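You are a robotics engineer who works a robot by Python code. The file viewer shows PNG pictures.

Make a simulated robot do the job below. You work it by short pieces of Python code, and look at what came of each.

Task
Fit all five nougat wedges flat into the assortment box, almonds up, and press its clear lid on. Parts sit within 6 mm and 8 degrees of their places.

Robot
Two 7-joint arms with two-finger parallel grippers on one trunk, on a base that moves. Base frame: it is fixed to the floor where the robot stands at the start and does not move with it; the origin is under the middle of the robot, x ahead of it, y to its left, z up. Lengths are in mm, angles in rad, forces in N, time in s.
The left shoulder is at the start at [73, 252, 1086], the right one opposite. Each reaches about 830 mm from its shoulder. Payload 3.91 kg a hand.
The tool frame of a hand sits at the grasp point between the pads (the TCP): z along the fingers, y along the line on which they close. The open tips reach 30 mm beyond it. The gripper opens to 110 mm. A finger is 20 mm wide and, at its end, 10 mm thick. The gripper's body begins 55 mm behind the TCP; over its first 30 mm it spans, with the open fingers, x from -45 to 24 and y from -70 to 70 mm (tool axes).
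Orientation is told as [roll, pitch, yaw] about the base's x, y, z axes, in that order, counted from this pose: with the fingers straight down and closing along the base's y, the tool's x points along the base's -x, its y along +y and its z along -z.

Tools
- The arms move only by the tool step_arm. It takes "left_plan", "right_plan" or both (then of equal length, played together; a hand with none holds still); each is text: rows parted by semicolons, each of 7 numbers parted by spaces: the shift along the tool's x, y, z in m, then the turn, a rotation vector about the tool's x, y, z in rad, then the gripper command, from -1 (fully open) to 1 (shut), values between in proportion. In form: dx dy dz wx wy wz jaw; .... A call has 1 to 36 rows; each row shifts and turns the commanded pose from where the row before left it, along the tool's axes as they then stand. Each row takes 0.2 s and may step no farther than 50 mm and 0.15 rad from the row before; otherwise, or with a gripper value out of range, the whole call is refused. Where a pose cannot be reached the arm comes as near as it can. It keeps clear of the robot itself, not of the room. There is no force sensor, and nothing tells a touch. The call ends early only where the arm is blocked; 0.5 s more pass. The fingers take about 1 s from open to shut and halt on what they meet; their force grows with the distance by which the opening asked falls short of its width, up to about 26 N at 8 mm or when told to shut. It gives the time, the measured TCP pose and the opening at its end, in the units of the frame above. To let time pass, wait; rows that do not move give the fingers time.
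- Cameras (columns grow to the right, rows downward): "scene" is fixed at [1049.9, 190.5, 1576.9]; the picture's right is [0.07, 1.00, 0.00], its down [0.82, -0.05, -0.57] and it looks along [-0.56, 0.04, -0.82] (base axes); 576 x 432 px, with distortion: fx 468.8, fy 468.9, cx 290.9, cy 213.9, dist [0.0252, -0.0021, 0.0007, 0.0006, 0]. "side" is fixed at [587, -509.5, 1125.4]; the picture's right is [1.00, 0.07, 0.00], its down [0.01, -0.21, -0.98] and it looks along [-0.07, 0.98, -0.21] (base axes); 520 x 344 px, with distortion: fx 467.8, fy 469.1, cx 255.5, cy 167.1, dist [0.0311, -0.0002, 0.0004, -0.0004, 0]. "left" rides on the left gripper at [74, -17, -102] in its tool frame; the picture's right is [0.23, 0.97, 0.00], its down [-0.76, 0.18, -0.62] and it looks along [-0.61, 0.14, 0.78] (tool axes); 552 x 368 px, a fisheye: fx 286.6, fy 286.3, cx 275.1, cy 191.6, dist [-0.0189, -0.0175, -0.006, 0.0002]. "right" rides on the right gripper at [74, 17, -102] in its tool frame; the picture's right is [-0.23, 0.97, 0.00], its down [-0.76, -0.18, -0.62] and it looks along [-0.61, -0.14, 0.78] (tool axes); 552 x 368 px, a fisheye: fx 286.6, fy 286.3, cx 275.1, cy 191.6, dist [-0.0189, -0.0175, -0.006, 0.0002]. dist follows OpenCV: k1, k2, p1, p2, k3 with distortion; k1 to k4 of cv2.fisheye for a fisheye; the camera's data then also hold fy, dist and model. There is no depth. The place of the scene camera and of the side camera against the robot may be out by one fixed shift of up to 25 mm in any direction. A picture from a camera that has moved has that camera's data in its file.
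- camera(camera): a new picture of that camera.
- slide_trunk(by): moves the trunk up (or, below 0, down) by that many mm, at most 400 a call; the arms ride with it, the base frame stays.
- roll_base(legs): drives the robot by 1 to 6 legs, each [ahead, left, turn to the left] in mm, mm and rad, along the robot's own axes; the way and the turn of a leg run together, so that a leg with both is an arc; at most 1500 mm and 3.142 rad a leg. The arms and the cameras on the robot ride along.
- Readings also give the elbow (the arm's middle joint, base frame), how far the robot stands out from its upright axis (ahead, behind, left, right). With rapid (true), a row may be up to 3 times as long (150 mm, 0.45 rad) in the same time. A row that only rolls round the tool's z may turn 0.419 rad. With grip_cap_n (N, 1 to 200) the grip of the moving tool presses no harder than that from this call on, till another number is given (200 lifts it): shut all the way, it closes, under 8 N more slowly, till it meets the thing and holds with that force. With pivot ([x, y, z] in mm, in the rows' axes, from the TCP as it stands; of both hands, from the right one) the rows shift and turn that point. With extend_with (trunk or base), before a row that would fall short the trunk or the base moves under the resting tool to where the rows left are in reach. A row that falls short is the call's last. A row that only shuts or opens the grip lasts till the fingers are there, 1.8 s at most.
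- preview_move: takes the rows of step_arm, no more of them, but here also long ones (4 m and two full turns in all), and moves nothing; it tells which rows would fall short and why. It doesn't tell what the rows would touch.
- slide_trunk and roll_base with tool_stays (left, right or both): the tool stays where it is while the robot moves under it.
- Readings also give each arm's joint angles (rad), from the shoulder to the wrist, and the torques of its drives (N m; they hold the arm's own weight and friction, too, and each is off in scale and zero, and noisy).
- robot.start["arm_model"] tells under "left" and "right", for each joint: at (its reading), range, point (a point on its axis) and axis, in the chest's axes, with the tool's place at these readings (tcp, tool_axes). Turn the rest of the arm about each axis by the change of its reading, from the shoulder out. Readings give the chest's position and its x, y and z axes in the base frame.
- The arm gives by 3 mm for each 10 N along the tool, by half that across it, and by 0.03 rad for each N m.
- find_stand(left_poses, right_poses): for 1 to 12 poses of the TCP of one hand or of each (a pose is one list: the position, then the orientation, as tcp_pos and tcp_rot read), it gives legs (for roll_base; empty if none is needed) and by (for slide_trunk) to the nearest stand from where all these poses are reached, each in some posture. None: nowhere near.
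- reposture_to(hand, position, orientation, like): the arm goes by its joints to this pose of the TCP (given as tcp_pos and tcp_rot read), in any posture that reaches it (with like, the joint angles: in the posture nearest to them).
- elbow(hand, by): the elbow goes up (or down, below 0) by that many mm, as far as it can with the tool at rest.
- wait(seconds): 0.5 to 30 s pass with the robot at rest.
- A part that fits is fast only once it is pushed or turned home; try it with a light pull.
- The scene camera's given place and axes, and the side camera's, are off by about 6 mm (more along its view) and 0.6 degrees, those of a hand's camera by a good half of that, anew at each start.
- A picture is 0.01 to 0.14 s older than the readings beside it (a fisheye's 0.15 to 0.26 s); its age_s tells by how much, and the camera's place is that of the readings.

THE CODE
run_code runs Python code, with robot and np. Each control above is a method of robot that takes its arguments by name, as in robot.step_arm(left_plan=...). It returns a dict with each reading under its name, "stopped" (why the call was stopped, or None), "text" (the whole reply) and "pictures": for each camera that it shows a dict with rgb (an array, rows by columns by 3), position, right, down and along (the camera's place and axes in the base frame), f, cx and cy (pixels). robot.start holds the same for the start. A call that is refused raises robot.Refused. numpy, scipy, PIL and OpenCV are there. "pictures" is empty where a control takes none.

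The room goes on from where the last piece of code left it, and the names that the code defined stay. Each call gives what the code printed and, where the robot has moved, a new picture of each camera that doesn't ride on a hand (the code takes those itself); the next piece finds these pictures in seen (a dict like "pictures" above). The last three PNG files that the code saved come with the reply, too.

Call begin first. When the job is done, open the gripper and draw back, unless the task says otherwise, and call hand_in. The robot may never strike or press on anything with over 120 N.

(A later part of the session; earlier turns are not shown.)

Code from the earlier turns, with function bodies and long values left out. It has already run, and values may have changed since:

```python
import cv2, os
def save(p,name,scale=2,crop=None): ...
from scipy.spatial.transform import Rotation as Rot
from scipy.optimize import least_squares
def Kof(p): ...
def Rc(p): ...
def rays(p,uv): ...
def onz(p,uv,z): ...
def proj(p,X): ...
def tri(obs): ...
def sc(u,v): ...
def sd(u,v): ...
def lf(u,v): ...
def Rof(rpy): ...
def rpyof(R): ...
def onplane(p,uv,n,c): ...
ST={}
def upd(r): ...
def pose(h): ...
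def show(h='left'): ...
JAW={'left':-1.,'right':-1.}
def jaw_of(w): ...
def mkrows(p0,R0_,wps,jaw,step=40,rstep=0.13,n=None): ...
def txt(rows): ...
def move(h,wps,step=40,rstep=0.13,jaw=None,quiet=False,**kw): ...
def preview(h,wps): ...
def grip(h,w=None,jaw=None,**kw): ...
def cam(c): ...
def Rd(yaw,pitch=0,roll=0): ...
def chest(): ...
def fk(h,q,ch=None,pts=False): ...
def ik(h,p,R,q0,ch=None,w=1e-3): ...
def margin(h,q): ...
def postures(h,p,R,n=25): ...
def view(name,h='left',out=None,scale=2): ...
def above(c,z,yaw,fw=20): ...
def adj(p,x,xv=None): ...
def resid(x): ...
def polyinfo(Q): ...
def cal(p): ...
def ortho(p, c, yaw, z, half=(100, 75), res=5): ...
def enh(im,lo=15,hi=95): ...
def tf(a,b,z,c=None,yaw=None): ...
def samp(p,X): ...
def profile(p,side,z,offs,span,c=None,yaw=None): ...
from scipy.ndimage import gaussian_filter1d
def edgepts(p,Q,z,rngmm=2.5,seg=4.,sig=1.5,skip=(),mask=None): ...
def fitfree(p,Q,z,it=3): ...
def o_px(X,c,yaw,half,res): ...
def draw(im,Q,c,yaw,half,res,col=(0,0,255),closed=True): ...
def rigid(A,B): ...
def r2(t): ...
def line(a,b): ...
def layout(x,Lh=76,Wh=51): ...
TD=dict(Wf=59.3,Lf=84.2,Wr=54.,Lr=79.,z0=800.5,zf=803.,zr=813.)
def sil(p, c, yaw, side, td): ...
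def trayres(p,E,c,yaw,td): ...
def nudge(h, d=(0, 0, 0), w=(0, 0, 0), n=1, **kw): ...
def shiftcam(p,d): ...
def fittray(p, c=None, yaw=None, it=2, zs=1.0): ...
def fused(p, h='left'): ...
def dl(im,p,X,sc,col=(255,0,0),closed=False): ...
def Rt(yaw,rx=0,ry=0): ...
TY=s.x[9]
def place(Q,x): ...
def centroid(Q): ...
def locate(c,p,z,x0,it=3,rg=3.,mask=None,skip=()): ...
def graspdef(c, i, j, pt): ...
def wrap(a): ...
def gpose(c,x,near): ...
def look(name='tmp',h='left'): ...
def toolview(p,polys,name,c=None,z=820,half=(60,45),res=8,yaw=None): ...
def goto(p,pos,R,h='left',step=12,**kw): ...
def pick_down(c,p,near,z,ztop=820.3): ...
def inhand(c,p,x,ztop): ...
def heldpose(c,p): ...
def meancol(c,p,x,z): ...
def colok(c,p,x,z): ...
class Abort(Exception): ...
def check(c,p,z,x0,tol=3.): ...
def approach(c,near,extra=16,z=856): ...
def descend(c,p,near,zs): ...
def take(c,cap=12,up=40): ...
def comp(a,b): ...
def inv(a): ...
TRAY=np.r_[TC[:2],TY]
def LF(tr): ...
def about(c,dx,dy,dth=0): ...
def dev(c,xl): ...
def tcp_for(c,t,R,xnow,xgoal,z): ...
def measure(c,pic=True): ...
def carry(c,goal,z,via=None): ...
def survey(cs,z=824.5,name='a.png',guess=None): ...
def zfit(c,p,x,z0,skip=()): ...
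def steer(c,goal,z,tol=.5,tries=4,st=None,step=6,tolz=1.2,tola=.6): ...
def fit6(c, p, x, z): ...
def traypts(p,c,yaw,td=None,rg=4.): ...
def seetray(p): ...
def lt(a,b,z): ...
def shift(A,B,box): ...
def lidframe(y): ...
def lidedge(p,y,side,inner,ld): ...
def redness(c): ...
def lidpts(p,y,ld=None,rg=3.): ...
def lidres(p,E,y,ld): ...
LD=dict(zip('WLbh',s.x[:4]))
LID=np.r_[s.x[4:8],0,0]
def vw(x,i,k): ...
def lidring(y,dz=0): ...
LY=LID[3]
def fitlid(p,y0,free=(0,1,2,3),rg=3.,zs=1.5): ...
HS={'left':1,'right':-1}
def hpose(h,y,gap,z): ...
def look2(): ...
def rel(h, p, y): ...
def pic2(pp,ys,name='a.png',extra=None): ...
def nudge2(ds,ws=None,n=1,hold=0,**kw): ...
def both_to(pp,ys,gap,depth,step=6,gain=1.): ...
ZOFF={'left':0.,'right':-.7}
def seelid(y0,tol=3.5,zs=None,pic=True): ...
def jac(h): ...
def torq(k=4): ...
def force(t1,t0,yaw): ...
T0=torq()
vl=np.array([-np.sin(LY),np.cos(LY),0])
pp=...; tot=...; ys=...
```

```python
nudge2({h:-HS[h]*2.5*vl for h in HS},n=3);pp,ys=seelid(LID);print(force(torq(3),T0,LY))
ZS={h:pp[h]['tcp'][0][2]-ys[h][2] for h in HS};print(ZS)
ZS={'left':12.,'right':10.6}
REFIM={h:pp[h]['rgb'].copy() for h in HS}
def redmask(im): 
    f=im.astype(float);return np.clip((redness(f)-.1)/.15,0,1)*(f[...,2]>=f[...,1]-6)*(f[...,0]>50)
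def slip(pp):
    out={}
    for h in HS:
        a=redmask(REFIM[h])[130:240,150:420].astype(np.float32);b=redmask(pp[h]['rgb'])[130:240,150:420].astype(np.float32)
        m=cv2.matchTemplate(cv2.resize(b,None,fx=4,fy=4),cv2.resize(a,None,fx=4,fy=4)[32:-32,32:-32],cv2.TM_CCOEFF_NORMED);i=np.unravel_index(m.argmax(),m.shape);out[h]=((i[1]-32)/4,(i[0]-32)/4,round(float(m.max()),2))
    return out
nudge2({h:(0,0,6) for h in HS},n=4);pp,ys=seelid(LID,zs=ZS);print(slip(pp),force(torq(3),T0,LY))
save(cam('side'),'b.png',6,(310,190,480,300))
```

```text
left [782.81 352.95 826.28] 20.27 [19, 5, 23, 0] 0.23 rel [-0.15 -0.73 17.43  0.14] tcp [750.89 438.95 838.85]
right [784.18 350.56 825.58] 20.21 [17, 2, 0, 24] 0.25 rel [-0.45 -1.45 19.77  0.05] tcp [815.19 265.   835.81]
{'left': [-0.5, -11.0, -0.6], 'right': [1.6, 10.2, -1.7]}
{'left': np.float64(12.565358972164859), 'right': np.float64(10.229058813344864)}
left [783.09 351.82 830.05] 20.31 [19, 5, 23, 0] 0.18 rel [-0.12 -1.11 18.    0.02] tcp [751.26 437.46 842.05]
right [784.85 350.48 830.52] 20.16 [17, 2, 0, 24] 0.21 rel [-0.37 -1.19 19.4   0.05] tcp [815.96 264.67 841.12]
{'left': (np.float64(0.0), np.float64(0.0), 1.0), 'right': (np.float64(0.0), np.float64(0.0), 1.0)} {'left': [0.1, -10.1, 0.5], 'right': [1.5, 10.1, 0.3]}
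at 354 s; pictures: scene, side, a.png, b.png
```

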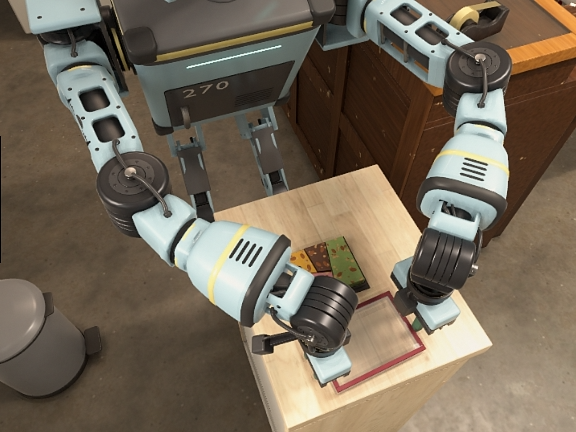

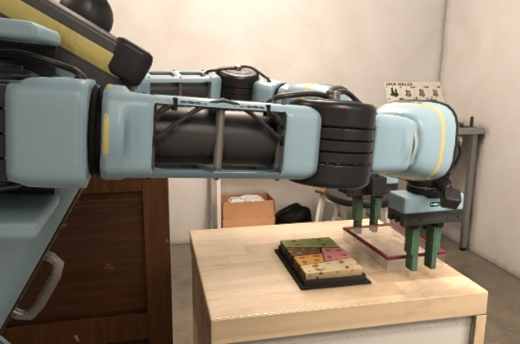

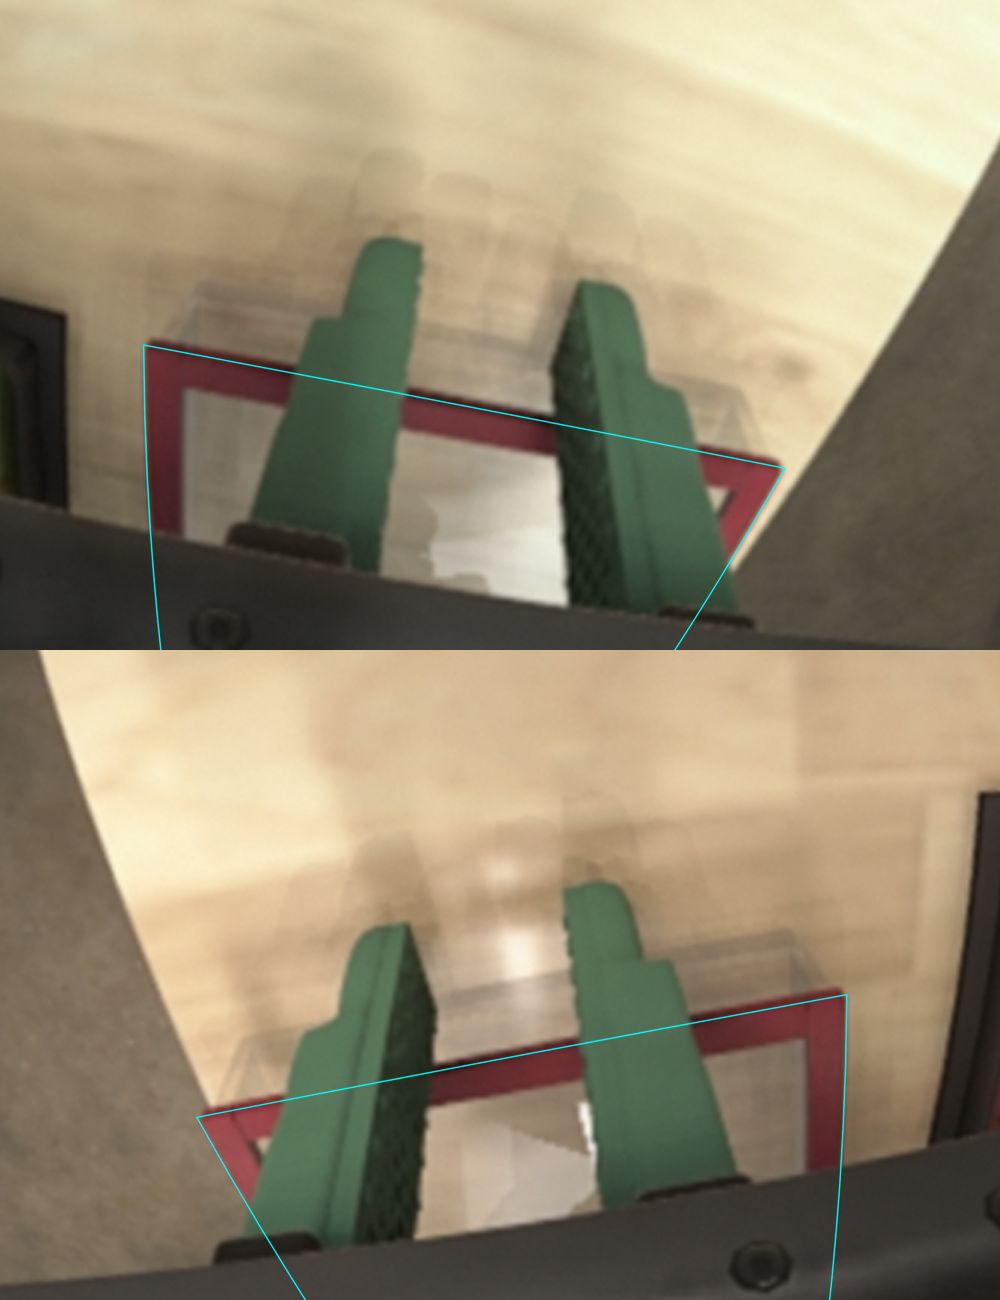

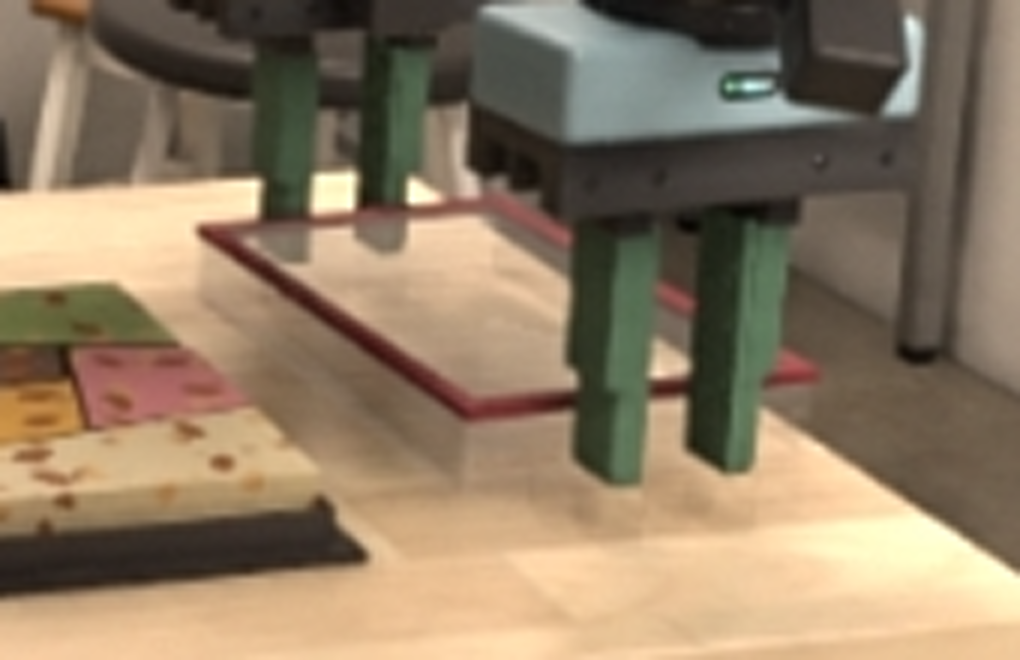

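```python
def rigid2(d,dyaw=0.,step=6,squeeze=0.,dz=None):
    t={h:pose(h)[0] for h in HS};c=(t['left']+t['right'])/2;Rz=Rot.from_euler('z',dyaw).as_matrix();v=t['left']-t['right'];v[2]=0;v/=np.linalg.norm(v)
    ds={h:np.array(d,float)+Rz@(t[h]-c)-(t[h]-c)-HS[h]*squeeze*v+(np.array([0,0,dz[h]]) if dz else 0) for h in HS}
    n=max(1,int(np.ceil(max(np.linalg.norm(x) for x in ds.values())/step)))
    r=nudge2(ds,{h:(0,0,dyaw) for h in HS},n)
    if r['stopped']: raise Abort(r['stopped'])
def lidnow():
    t={h:pose(h)[0] for h in HS};c=(t['left']+t['right'])/2;v=t['left']-t['right']
    return np.r_[c[:2],c[2]-11.3,np.arctan2(-v[0],v[1]),0,0]
def status():
    upd(robot.wait(seconds=.5));pp,ys=seelid(lidnow(),zs=ZS);sl=slip(pp);print('slip',sl,'sep',np.linalg.norm(pp['left']['tcp'][0]-pp['right']['tcp'][0]).round(1),ST['left_tcp_rot'],ST['right_tcp_rot'],ST['chest position'])
    if max(max(abs(v[0]),abs(v[1])) for v in sl.values())>2: raise Abort('lid slips')
    return pp,ys
rigid2((0,0,0),squeeze=1.5)
rigid2((0,0,29),step=5);pp,ys=status();print(force(torq(2),T0,LY))
y=lidnow();D_=np.r_[TRAY[:2]-y[:2],0];dy=TRAY[2]-np.mean([ys[h][3] for h in HS]);print(D_,np.degrees(dy))
rigid2(D_/4,dy/4);pp,ys=status()
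rigid2(D_/4,dy/4);pp,ys=status()
save(cam('side'),'b.png',5,(260,180,460,310))
```

```text
left [783.97 352.46 860.65] 20.12 [19, 0, 24, 0] 0.15 rel [-0.29 -1.25 18.    0.12] tcp [752.32 438.01 872.65]
right [785.49 349.72 860.54] 20.0 [17, 3, 0, 25] 0.2 rel [-0.35 -1.29 19.4   0.06] tcp [816.34 263.92 871.14]
slip {'left': (np.float64(0.25), np.float64(0.0), 0.98), 'right': (np.float64(0.0), np.float64(0.0), 0.99)} sep 185.5 [0.001, 0.01, -1.217] [0.005, 0.012, 1.921] [238.6, 129.8, 1099.7]
{'left': [1.1, -14.3, 0.5], 'right': [1.0, 14.2, 0.3]}
[-137.99  -66.22    0.  ] -3.863396527986801
left [749.64 335.5  860.61] 19.17 [17, 5, 19, 0] 0.16 rel [-0.26 -1.3  18.    0.48] tcp [719.46 421.52 872.61]
right [750.86 332.74 861.05] 18.9 [9, 5, 0, 20] 0.18 rel [-0.31 -1.23 19.4   0.18] tcp [780.12 246.33 871.65]
slip {'left': (np.float64(0.0), np.float64(0.0), 0.98), 'right': (np.float64(0.25), np.float64(-0.25), 0.9)} sep 185.4 [-0.001, 0.017, -1.228] [0.0, 0.014, 1.904] [236.7, 129.5, 1102.6]
left [714.84 319.97 860.08] 17.88 [12, 5, 23, 0] 0.22 rel [-0.09 -1.31 18.    0.4 ] tcp [686.76 406.69 872.08]
right [716.25 317.89 860.13] 17.84 [7, 5, 0, 23] 0.23 rel [-0.28 -1.39 19.4   0.05] tcp [743.89 231.11 870.73]
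slip {'left': (np.float64(-0.25), np.float64(0.0), 0.99), 'right': (np.float64(0.5), np.float64(-0.25), 0.96)} sep 184.6 [-0.001, 0.017, -1.252] [0.002, 0.015, 1.884] [236.1, 128.6, 1109.4]
at 364 s; pictures: scene, side, a.png, b.png
```

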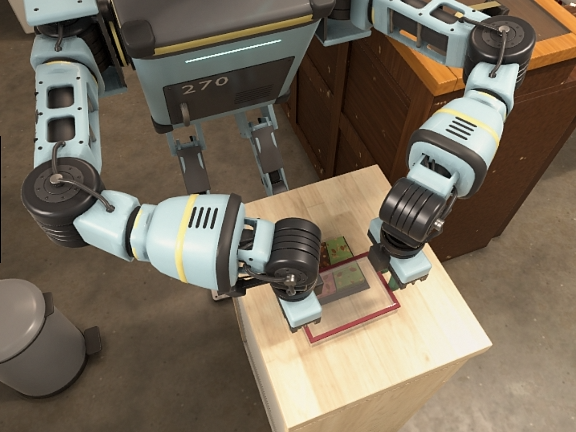

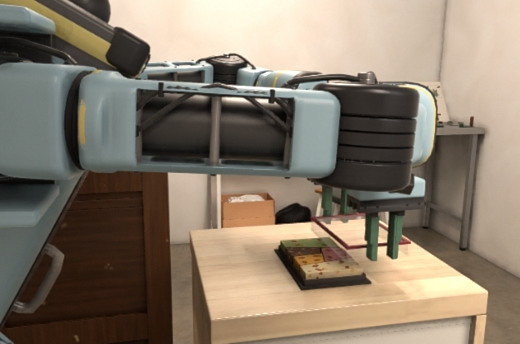

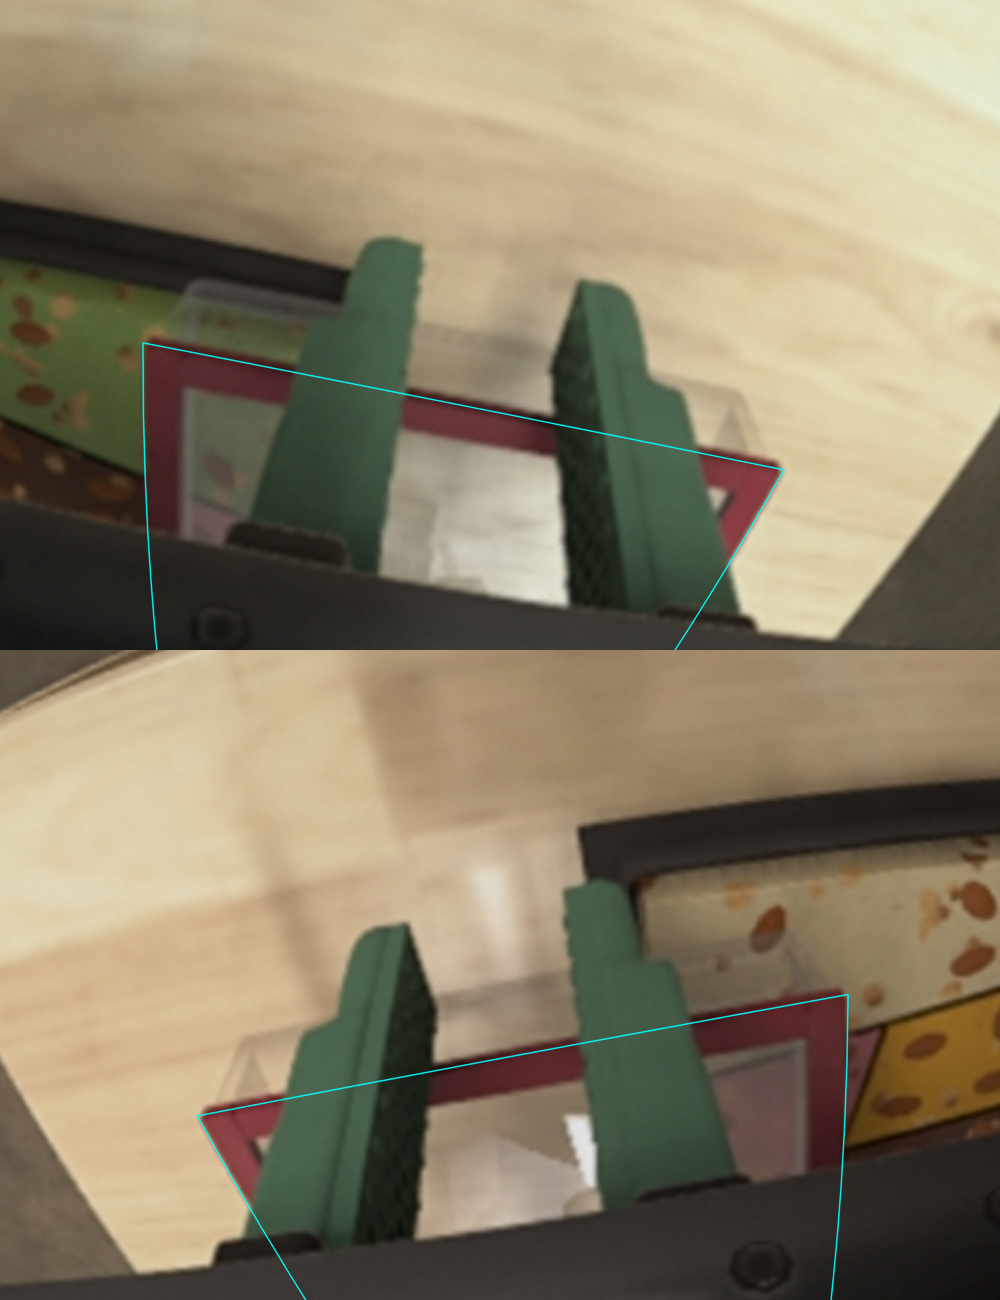

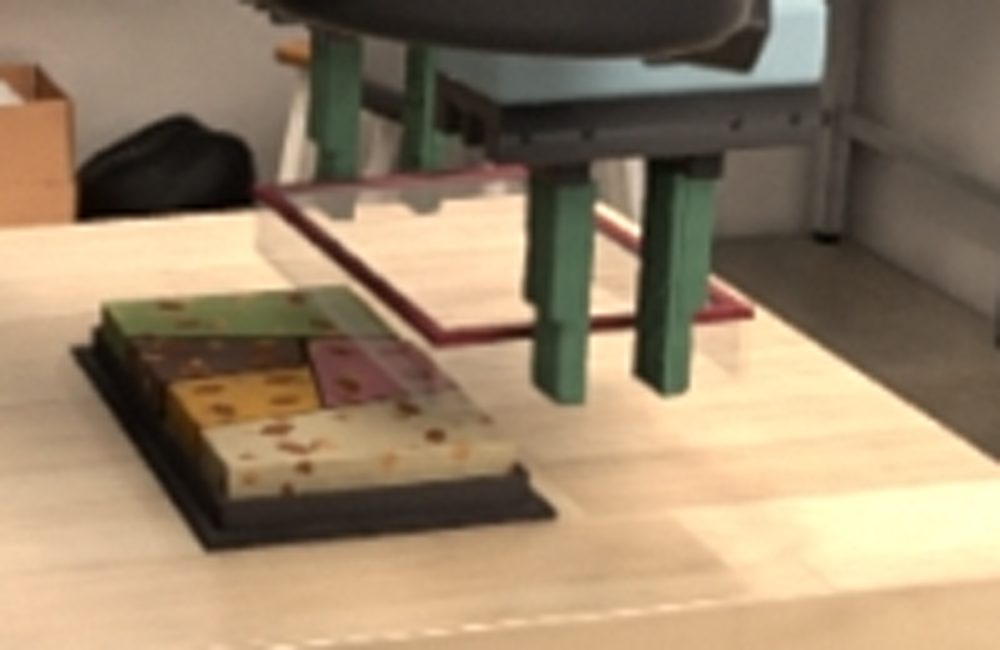

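```python
rigid2(D_/4,dy/4);pp,ys=status()
y=lidnow();D2=np.r_[TRAY[:2]-np.mean([ys[h][:2] for h in HS],0),0];dy2=TRAY[2]-np.mean([ys[h][3] for h in HS]);print(D2,np.degrees(dy2))
rigid2(D2,dy2)
def traypts2(p,h,c,yaw):
    # flange outline only, at this hand's end of the tray
    td=dict(TD,zr=TD['zf'],Wr=1,Lr=1);E=traypts(p,c,yaw,td,rg=3.);out=[]
    for side,uv in E:
        X=onz(p,uv,803)[0];b=(X[:2]-c[:2])@np.array([-np.sin(yaw),np.cos(yaw)])*HS[h]
        if side==('L' if h=='left' else 'R') or (side in'NF' and b>66): out.append((side,uv))
    return out,td
def endoff(h,p,y):
    x=TRAY.copy();dz=0
    for it in range(2):
        E,td=traypts2(p,h,x[:2],x[2]);x0=x.copy()
        s=least_squares(lambda x:np.r_[trayres(p,E,x[:2],x[2],td),.02*(x-x0)[:2]],x,loss='soft_l1',f_scale=.3,x_scale=[1,1,.01]);x=s.x
    te=tf(0,HS[h]*LD['L'],0,x,x[2]);le=tf(0,HS[h]*LD['L'],0,y,y[3]);d=r2(-x[2])@(le-te)[:2]
    return d,x,[sum(e[0]==k for e in E) for k in'NFLR'],round(float(np.median(np.abs(s.fun))),2)
def align_status():
    pp,ys=status();off={};trs={}
    for h in HS:
        off[h],trs[h],n,m=endoff(h,pp[h],ys[h]);print('  ',h,'end offset (ahead,left)',off[h],'tray',trs[h][:2],np.degrees(trs[h][2]).round(2),n,m)
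    def ex(im,h):
        x=trs[h];dl(im,pp[h],[tf(a*TD['Wf'],b*TD['Lf'],803,x,x[2]) for a,b in[(-1,-1),(1,-1),(1,1),(-1,1)]],3,(255,255,0),True)
    pic2(pp,ys,extra=ex)
    d=(off['left']+off['right'])/2;a=-(off['left'][0]-off['right'][0])/(2*LD['L']);print('   lid off',d,'yaw deg',np.degrees(a).round(2),'top z',[round(ys[h][2]-ZOFF[h],1) for h in HS])
    return pp,ys,d,a
pp,ys,d,a=align_status()
save(cam('side'),'b.png',5,(260,180,460,310))
```

```text
left [680.16 302.65 859.16] 17.51 [9, 5, 22, 0] 0.27 rel [ 0.06 -1.32 18.    0.17] tcp [652.8  389.59 871.16]
right [682.02 299.64 859.57] 17.22 [9, 5, 0, 24] 0.24 rel [-0.29 -1.29 19.4   0.03] tcp [708.74 212.47 870.17]
slip {'left': (np.float64(-0.25), np.float64(0.0), 0.98), 'right': (np.float64(0.25), np.float64(-0.25), 0.99)} sep 185.8 [0.0, 0.017, -1.261] [0.002, 0.012, 1.871] [236.1, 128.5, 1109.4]
[-34.93 -16.27   0.  ] -1.1680818154379005
left [645.2  286.7  859.66] 16.39 [17, 6, 21, 0] 0.18 rel [ 0.02 -1.4  18.   -0.05] tcp [619.53 374.07 871.66]
right [646.25 284.13 860.99] 16.11 [12, 5, 0, 21] 0.23 rel [-0.16 -1.4  19.4   0.16] tcp [671.37 196.61 871.59]
slip {'left': (np.float64(-0.25), np.float64(0.0), 0.99), 'right': (np.float64(0.25), np.float64(-0.25), 0.98)} sep 184.9 [0.0, 0.017, -1.286] [0.004, 0.013, 1.856] [236.4, 129.2, 1110.2]
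   left end offset (ahead,left) [-0.97  1.09] tray [645.97 285.78] 16.06 [4, 6, 31, 0] 0.04
   right end offset (ahead,left) [-0.28 -0.26] tray [646.26 284.41] 16.25 [0, 6, 0, 25] 0.05
   lid off [-0.63  0.42] yaw deg 0.24 top z [np.float64(859.7), np.float64(861.7)]
at 370 s; pictures: scene, side, a.png, b.png
```

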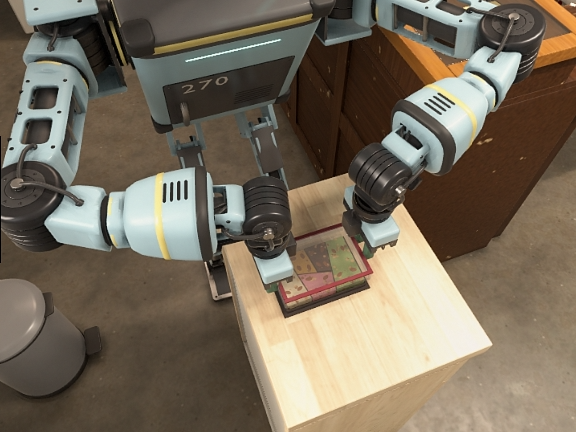

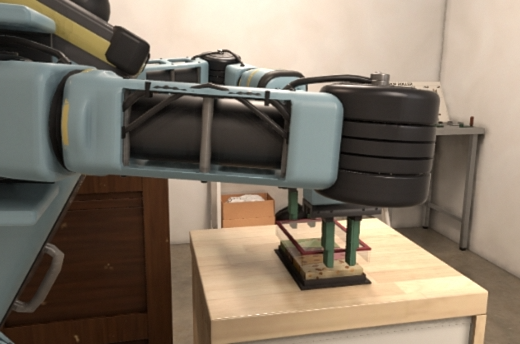

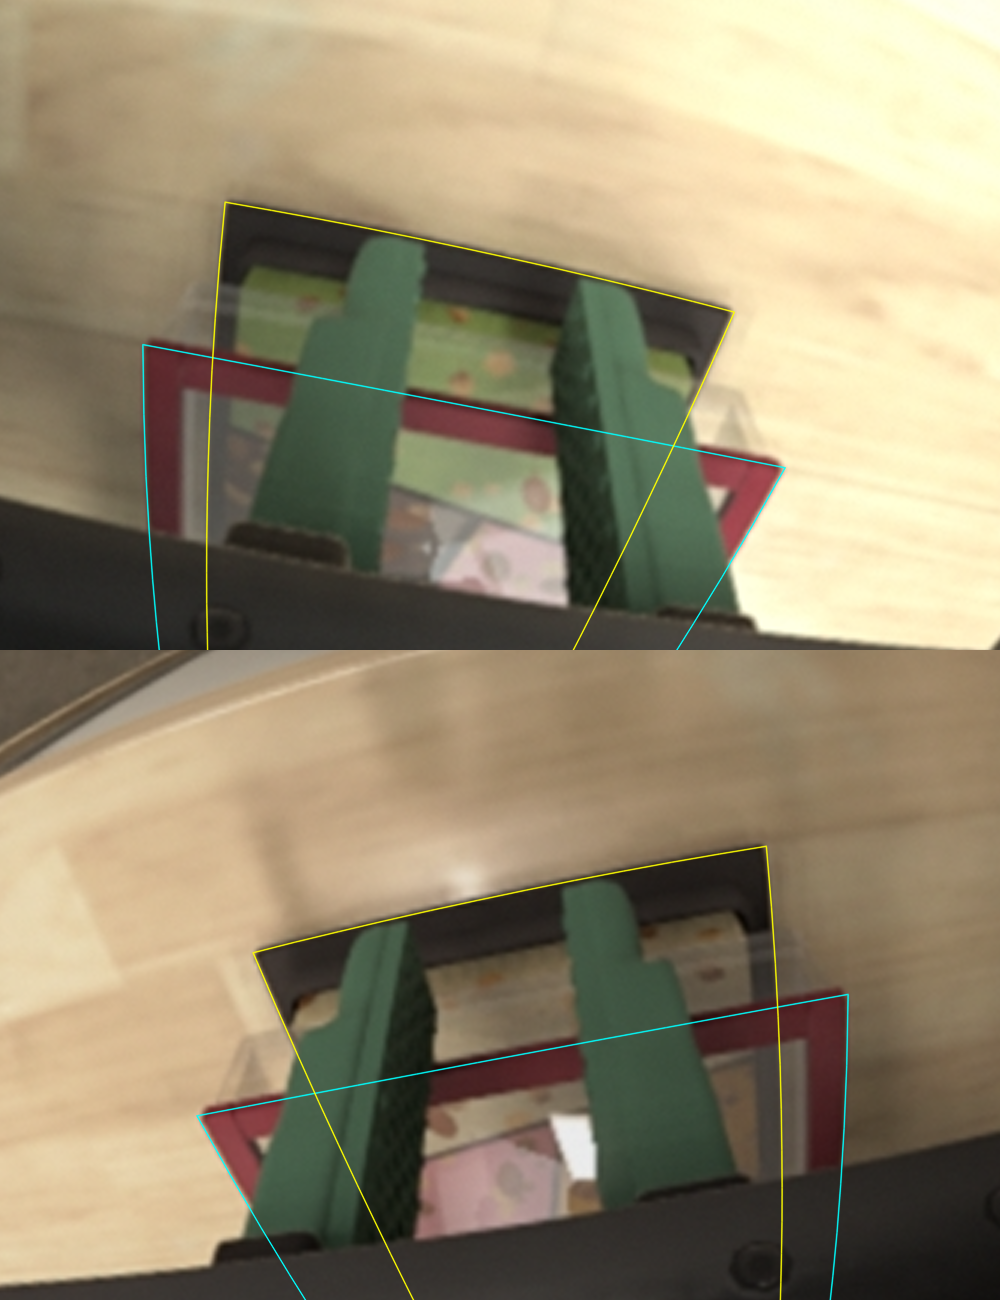

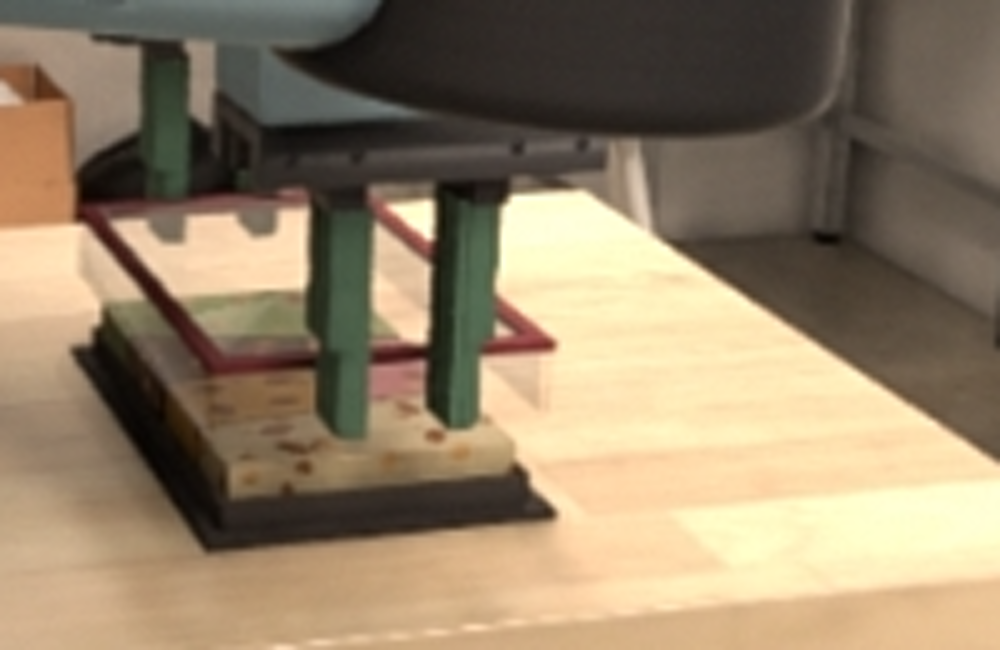

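```python
def trim(d,a,dz,g=.7,lv=0.):
    rigid2(np.r_[-g*(r2(TRAY[2])@d),dz],-g*a,step=3,dz={'left':lv,'right':-lv})
trim(d,a,-9,lv=.3);pp,ys,d,a=align_status()
zt=np.mean([ys[h][2]-ZOFF[h] for h in HS]);trim(d,a,842-zt);pp,ys,d,a=align_status()
save(cam('side'),'b.png',7,(260,200,400,300));T1=torq(3)
```

```text
left [646.02 286.17 851.51] 16.67 [13, 6, 20, 0] 0.19 rel [ 0.12 -1.36 18.   -0.2 ] tcp [620.01 373.48 863.51]
right [647.6  284.16 851.61] 16.03 [13, 5, 0, 20] 0.28 rel [-0.11 -1.35 19.4   0.25] tcp [672.65 196.56 862.21]
slip {'left': (np.float64(-0.25), np.float64(0.0), 0.99), 'right': (np.float64(0.25), np.float64(-0.25), 0.98)} sep 184.6 [-0.001, 0.019, -1.283] [0.004, 0.013, 1.856] [236.4, 129.2, 1110.2]
   left end offset (ahead,left) [-1.03  0.92] tray [646.66 285.39] 16.23 [0, 6, 19, 0] 0.03
   right end offset (ahead,left) [ 0.12 -0.55] tray [647.05 284.58] 16.23 [0, 5, 0, 20] 0.02
   lid off [-0.45  0.19] yaw deg 0.4 top z [np.float64(851.5), np.float64(852.3)]
left [646.97 287.2  841.35] 15.89 [11, 6, 22, 0] 0.21 rel [ 0.08 -1.28 18.   -0.04] tcp [622.07 374.92 853.35]
right [648.46 284.31 840.66] 15.32 [5, 5, 0, 22] 0.25 rel [-0.02 -1.37 19.4   0.26] tcp [672.51 196.45 851.26]
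slip {'left': (np.float64(-0.25), np.float64(-0.25), 0.99), 'right': (np.float64(0.5), np.float64(-0.25), 0.98)} sep 185.5 [0.0, 0.014, -1.294] [0.0, 0.015, 1.844] [236.4, 129.2, 1110.2]
   left end offset (ahead,left) [1.5  0.51] tray [646.06 286.41] 16.18 [0, 6, 14, 0] 0.02
   right end offset (ahead,left) [ 0.28 -0.75] tray [646.92 284.65] 16.09 [0, 4, 0, 16] 0.02
   lid off [ 0.89 -0.12] yaw deg -0.43 top z [np.float64(841.4), np.float64(841.4)]
at 376 s; pictures: scene, side, a.png, b.png
```

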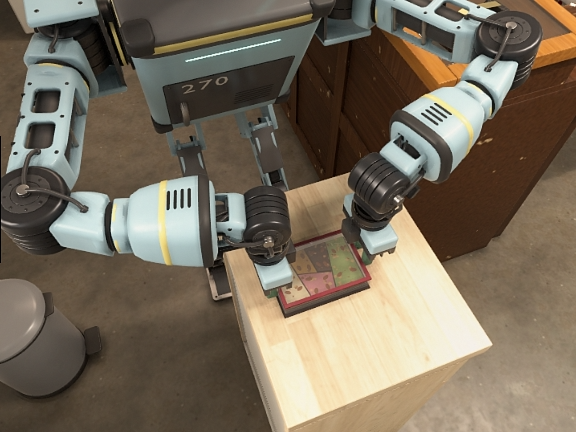

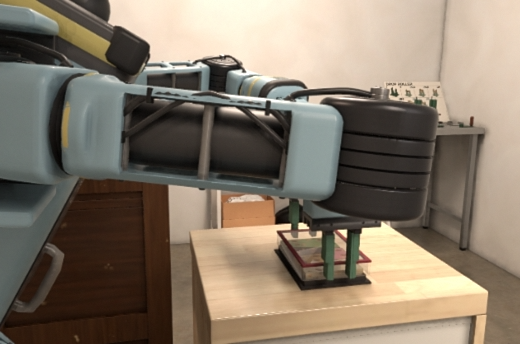

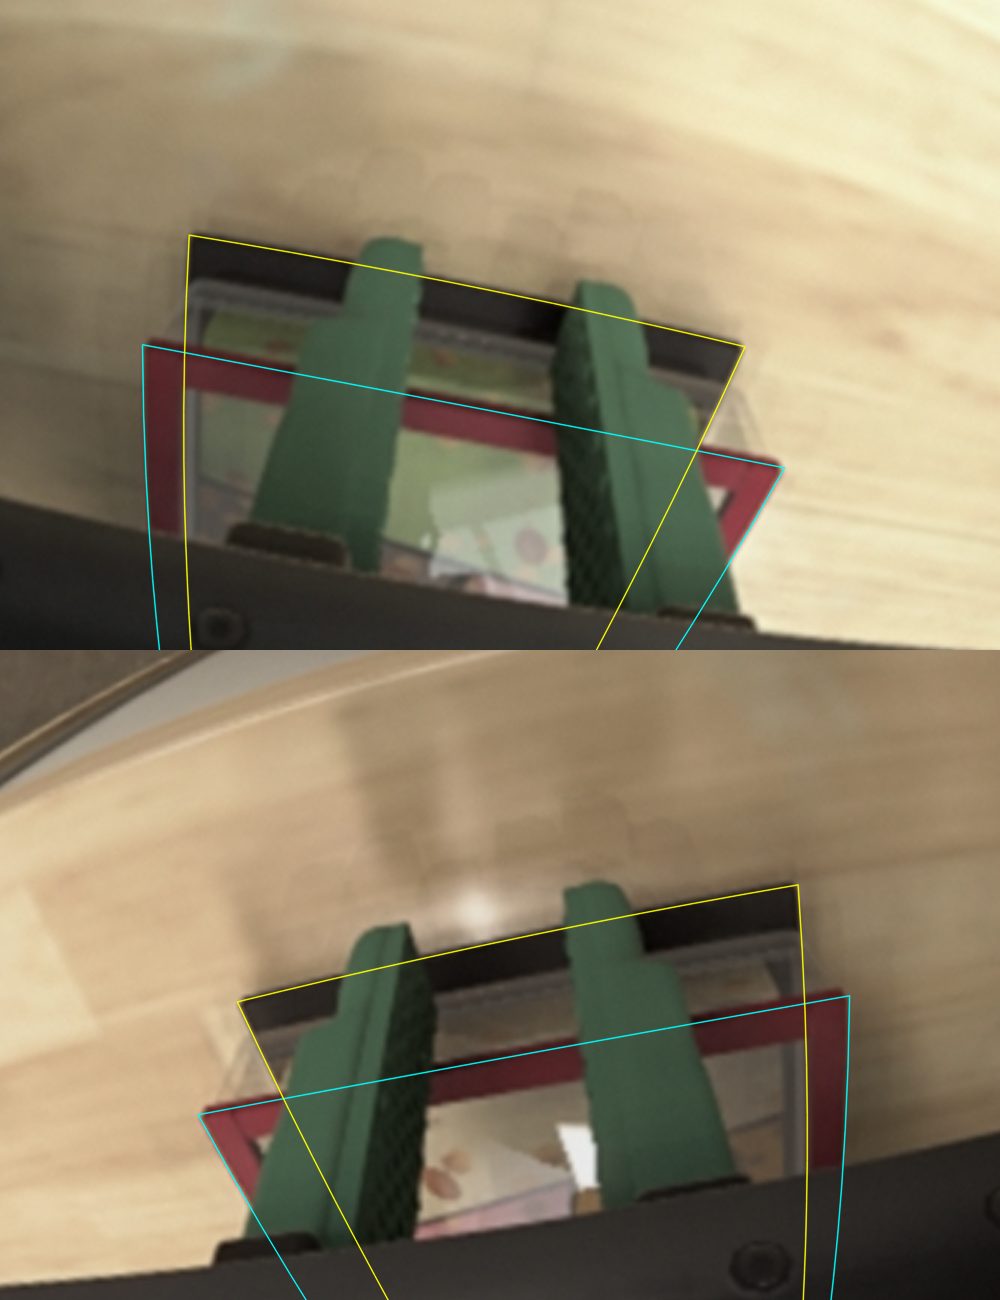

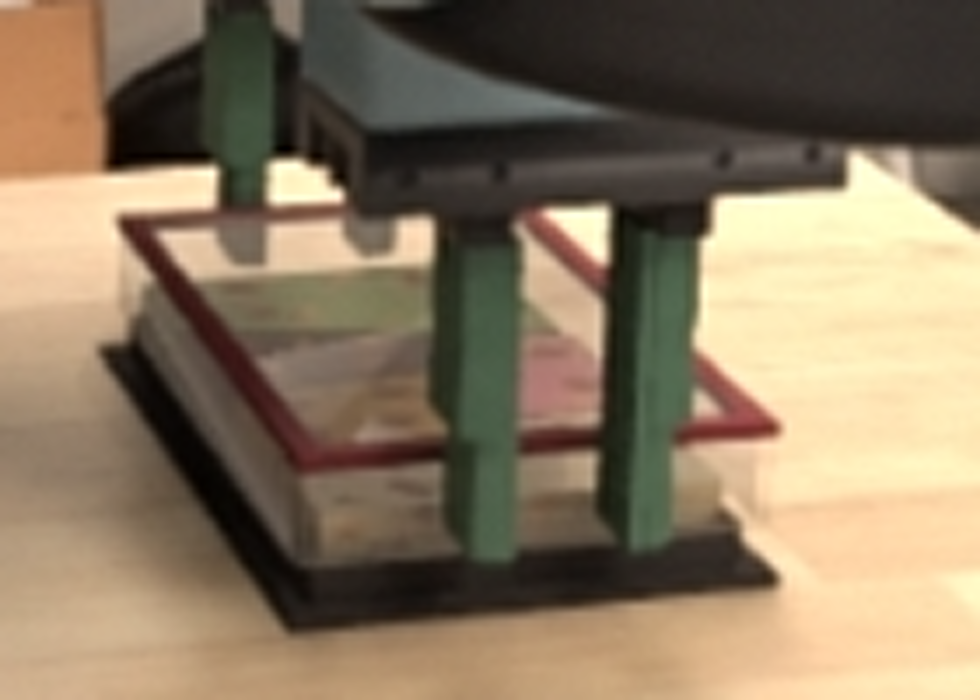

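```python
def traypts(p,c,yaw,td=None,rg=4.):
    td=td or TD;out=[]
    for side in'NFLR':
        o,z=sil(p,c,yaw,side,td);offs=np.arange(o-rg-2,o+rg+2,.1)
        half=(td['Lf'] if side in'NF' else td['Wf'])-2 if z<810 else (td['Lr'] if side in'NF' else td['Wr'])-3
        ts=np.linspace(-half,half,int(2*half/3)+1)
        for t0,t1 in zip(ts[:-1],ts[1:]):
            O,T=np.meshgrid(offs,np.linspace(t0,t1,5))
            a,b={'N':(-O,T),'F':(O,T),'L':(T,O),'R':(T,-O)}[side]
            X=np.moveaxis(tf(a,b,np.full(a.shape,z),c,yaw),0,-1);pr=samp(p,X).mean(0)
            if not np.isfinite(pr).all(): continue
            g=gaussian_filter1d(pr.mean(1),2,order=1,mode='nearest');m=20+np.argmax(g[20:-20])
            ins=pr[m-18];ou=pr[m+18]
            if ins.max()>100 or ins.max()-ins.min()>22 or ou.mean()<ins.mean()+38 or ou[0]<ou[1]-3 or ou[0]-ou[2]>75 or ou[0]-ou[1]>40 or ins.mean()<8 or ins[1]>ins[0]+6: continue
            lev=(ins.mean()+ou.mean())/2;seg=pr[m-18:m+19].mean(1);k=np.argmax(seg>lev)
            if k==0: continue
            of=offs[m-18+k-1]+.1*(lev-seg[k-1])/(seg[k]-seg[k-1]);tm=(t0+t1)/2
            a,b={'N':(-of,tm),'F':(of,tm),'L':(tm,of),'R':(tm,-of)}[side]
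            out.append((side,proj(p,tf(a,b,z,c,yaw))[0]))
    return out
pp,ys,d,a=align_status()
for i in range(4):
    if np.abs(d).max()<.35 and abs(a)*82<.35: break
    trim(d,a,0,g=.5);pp,ys,d,a=align_status()
T1=torq(3)
```

```text
left [646.97 287.2  841.35] 15.9 [11, 6, 22, 0] 0.2 rel [ 0.09 -1.28 18.   -0.05] tcp [622.07 374.92 853.35]
right [648.48 284.27 840.66] 15.35 [7, 5, 0, 22] 0.24 rel [-0.09 -1.38 19.4   0.23] tcp [672.51 196.4  851.26]
slip {'left': (np.float64(-0.25), np.float64(0.0), 0.99), 'right': (np.float64(0.5), np.float64(-0.25), 0.98)} sep 185.5 [0.0, 0.014, -1.294] [0.0, 0.015, 1.844] [236.4, 129.2, 1110.2]
   left end offset (ahead,left) [1.49 0.49] tray [645.95 286.4 ] 16.1 [3, 6, 28, 0] 0.03
   right end offset (ahead,left) [ 0.2 -0.7] tray [646.91 284.55] 16.21 [3, 3, 0, 28] 0.05
   lid off [ 0.84 -0.11] yaw deg -0.45 top z [np.float64(841.4), np.float64(841.4)]
left [645.92 286.23 840.84] 16.03 [9, 5, 21, 0] 0.22 rel [ 0.08 -1.32 18.   -0.04] tcp [620.84 373.85 852.84]
right [647.93 284.42 840.65] 15.52 [9, 5, 0, 22] 0.23 rel [-0.12 -1.35 19.4   0.16] tcp [672.2  196.6  851.25]
slip {'left': (np.float64(-0.25), np.float64(0.0), 0.99), 'right': (np.float64(0.5), np.float64(-0.25), 0.98)} sep 184.5 [0.0, 0.014, -1.292] [0.001, 0.013, 1.845] [236.4, 129.2, 1110.2]
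   left end offset (ahead,left) [0.54 0.64] tray [645.65 285.48] 16.08 [3, 6, 27, 0] 0.04
   right end offset (ahead,left) [-0.   -0.54] tray [646.94 284.69] 16.13 [3, 3, 0, 27] 0.05
   lid off [0.27 0.05] yaw deg -0.19 top z [np.float64(840.8), np.float64(841.4)]
at 380 s; pictures: scene, side, a.png
```

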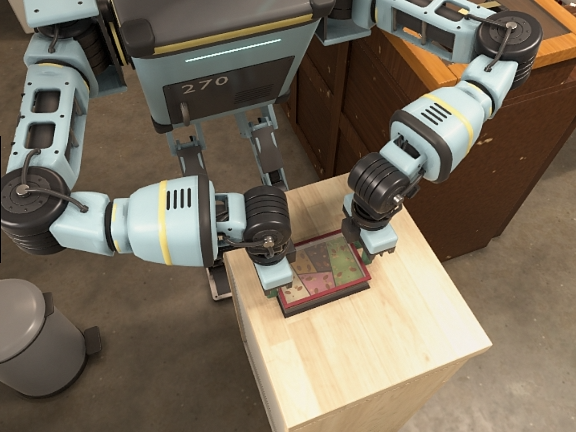

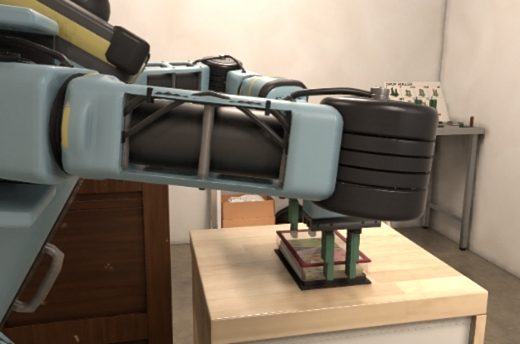

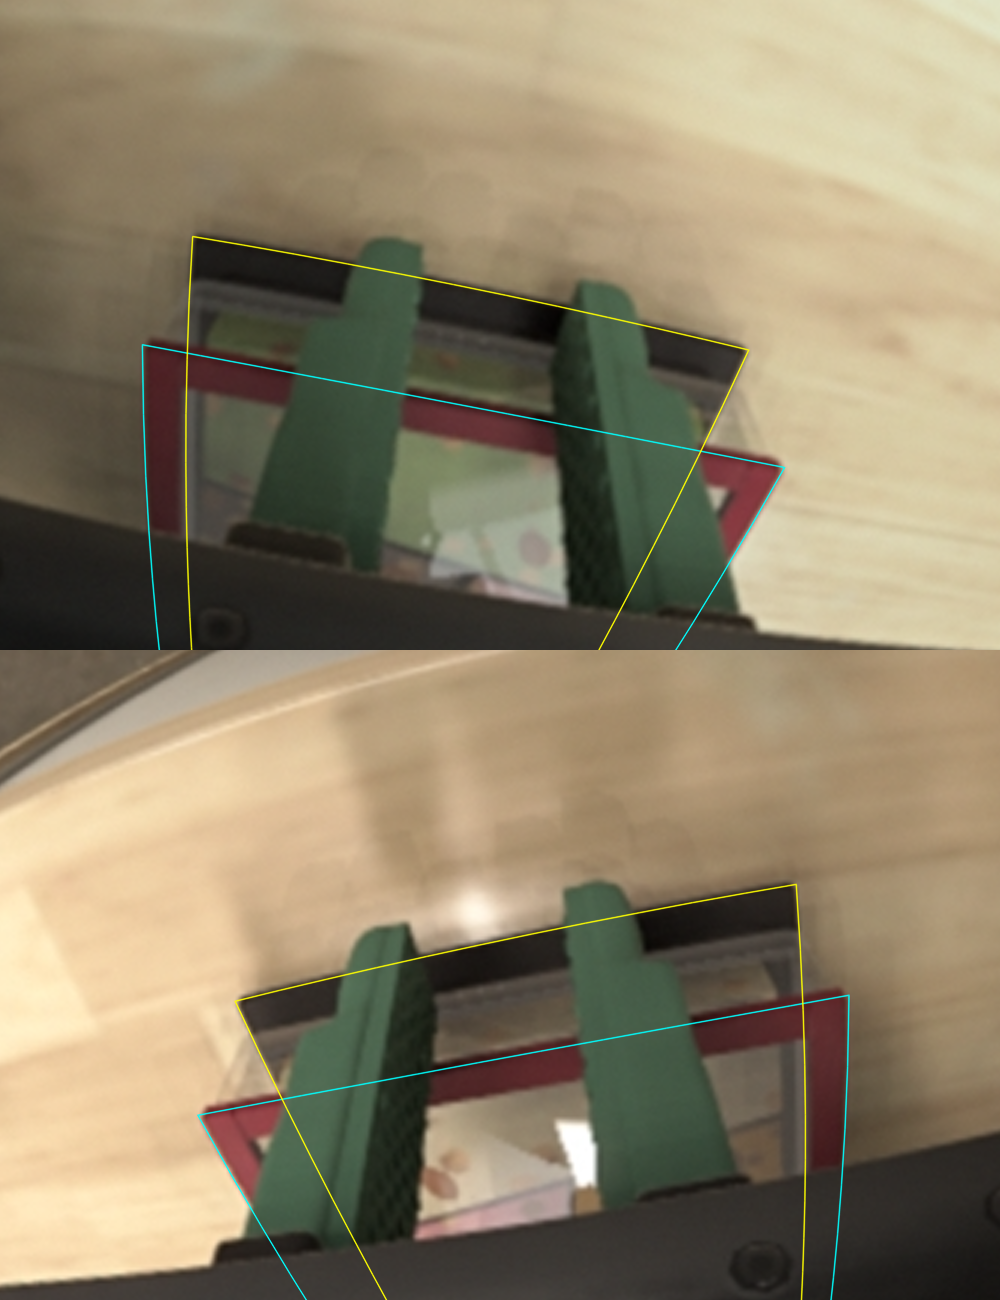

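```python
cum=0
for i in range(4):
    rigid2((0,0,-3),step=1.5);cum+=3;pp,ys,d,a=align_status();F=force(torq(2),T1,TY);zt=np.mean([ys[h][2]-ZOFF[h] for h in HS]);print('=== down',cum,'top',round(zt,1),F)
    if zt-(841.1-cum)>2: break
save(cam('side'),'b.png',7,(260,200,400,300))
```

```text
left [646.92 286.89 839.64] 16.22 [10, 5, 17, 0] 0.19 rel [ 0.22 -1.08 18.   -0.31] tcp [621.61 374.71 851.64]
right [648.11 283.81 837.57] 15.19 [6, 5, 0, 21] 0.3 rel [ 0.06 -1.31 19.4   0.42] tcp [672.05 195.86 848.17]
slip {'left': (np.float64(-0.25), np.float64(-0.25), 0.99), 'right': (np.float64(0.5), np.float64(-0.25), 0.98)} sep 185.9 [0.0, 0.014, -1.294] [0.003, 0.015, 1.843] [236.4, 129.2, 1110.2]
   left end offset (ahead,left) [0.24 0.8 ] tray [646.75 286.02] 16.11 [3, 6, 27, 0] 0.04
   right end offset (ahead,left) [-0.4  -0.33] tray [647.14 283.88] 16.1 [2, 3, 0, 27] 0.05
   lid off [-0.08  0.23] yaw deg -0.22 top z [np.float64(839.6), np.float64(838.3)]
=== down 3 top 839.0 {'left': [1.0, -0.3, -0.2], 'right': [-0.2, -0.4, -0.5]}
left [645.86 286.18 835.42] 16.43 [10, 6, 16, 0] 0.15 rel [ 0.19 -1.03 18.   -0.37] tcp [620.18 373.93 847.42]
right [648.65 284.04 835.03] 15.32 [7, 5, 0, 17] 0.17 rel [ 0.01 -1.1  19.4   0.45] tcp [672.81 195.93 845.63]
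slip {'left': (np.float64(0.0), np.float64(-0.25), 0.99), 'right': (np.float64(0.5), np.float64(-0.5), 0.98)} sep 185.6 [0.001, 0.014, -1.291] [0.0, 0.014, 1.846] [236.4, 129.2, 1110.2]
   left end offset (ahead,left) [-0.16 -0.08] tray [645.51 286.17] 16.08 [2, 3, 27, 0] 0.04
   right end offset (ahead,left) [-0.61 -0.52] tray [647.94 284.38] 16.16 [2, 1, 0, 27] 0.03
   lid off [-0.39 -0.3 ] yaw deg -0.16 top z [np.float64(835.4), np.float64(835.7)]
=== down 6 top 835.6 {'left': [-0.5, 1.3, 0.1], 'right': [0.5, -1.7, 0.2]}
left [646.78 285.49 832.34] 16.21 [9, 6, 13, 0] 0.07 rel [ 0.24 -0.94 18.   -0.22] tcp [621.46 373.44 844.34]
right [647.72 284.19 832.4 ] 15.31 [4, 5, 0, 14] 0.13 rel [ 0.08 -1.07 19.4   0.38] tcp [671.93 196.05 843.  ]
slip {'left': (np.float64(-0.25), np.float64(-0.25), 0.99), 'right': (np.float64(0.5), np.float64(-0.5), 0.98)} sep 184.4 [0.001, 0.014, -1.293] [0.0, 0.014, 1.845] [236.4, 129.2, 1110.2]
   left end offset (ahead,left) [ 0.02 -0.28] tray [646.45 285.69] 16.04 [2, 5, 26, 0] 0.03
   right end offset (ahead,left) [-0.48 -0.88] tray [646.84 284.85] 16.1 [2, 1, 0, 26] 0.05
   lid off [-0.23 -0.58] yaw deg -0.17 top z [np.float64(832.3), np.float64(833.1)]
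=== down 9 top 832.7 {'left': [-0.2, 0.5, 0.2], 'right': [-0.9, -1.1, 0.9]}
left [646.53 286.2  829.95] 16.08 [4, 5, 12, 0] 0.1 rel [ 0.01 -0.88 18.   -0.13] tcp [621.17 374.21 841.95]
right [646.98 283.31 830.49] 15.44 [3, 5, 0, 16] 0.07 rel [-0.08 -1.08 19.4   0.24] tcp [671.23 195.21 841.09]
slip {'left': (np.float64(-0.25), np.float64(-0.5), 0.99), 'right': (np.float64(0.5), np.float64(-0.5), 0.98)} sep 185.9 [0.003, 0.014, -1.293] [-0.002, 0.014, 1.845] [236.2, 129.1, 1110.2]
   left end offset (ahead,left) [ 0.16 -0.49] tray [646.15 286.61] 16.01 [2, 4, 26, 0] 0.03
   right end offset (ahead,left) [-0.81 -0.72] tray [646.6  283.96] 16.13 [1, 2, 0, 27] 0.05
   lid off [-0.33 -0.61] yaw deg -0.34 top z [np.float64(829.9), np.float64(831.2)]
=== down 12 top 830.6 {'left': [0.3, -0.2, -1.0], 'right': [-0.1, 0.2, -1.1]}
at 391 s; pictures: scene, side, a.png, b.png
```

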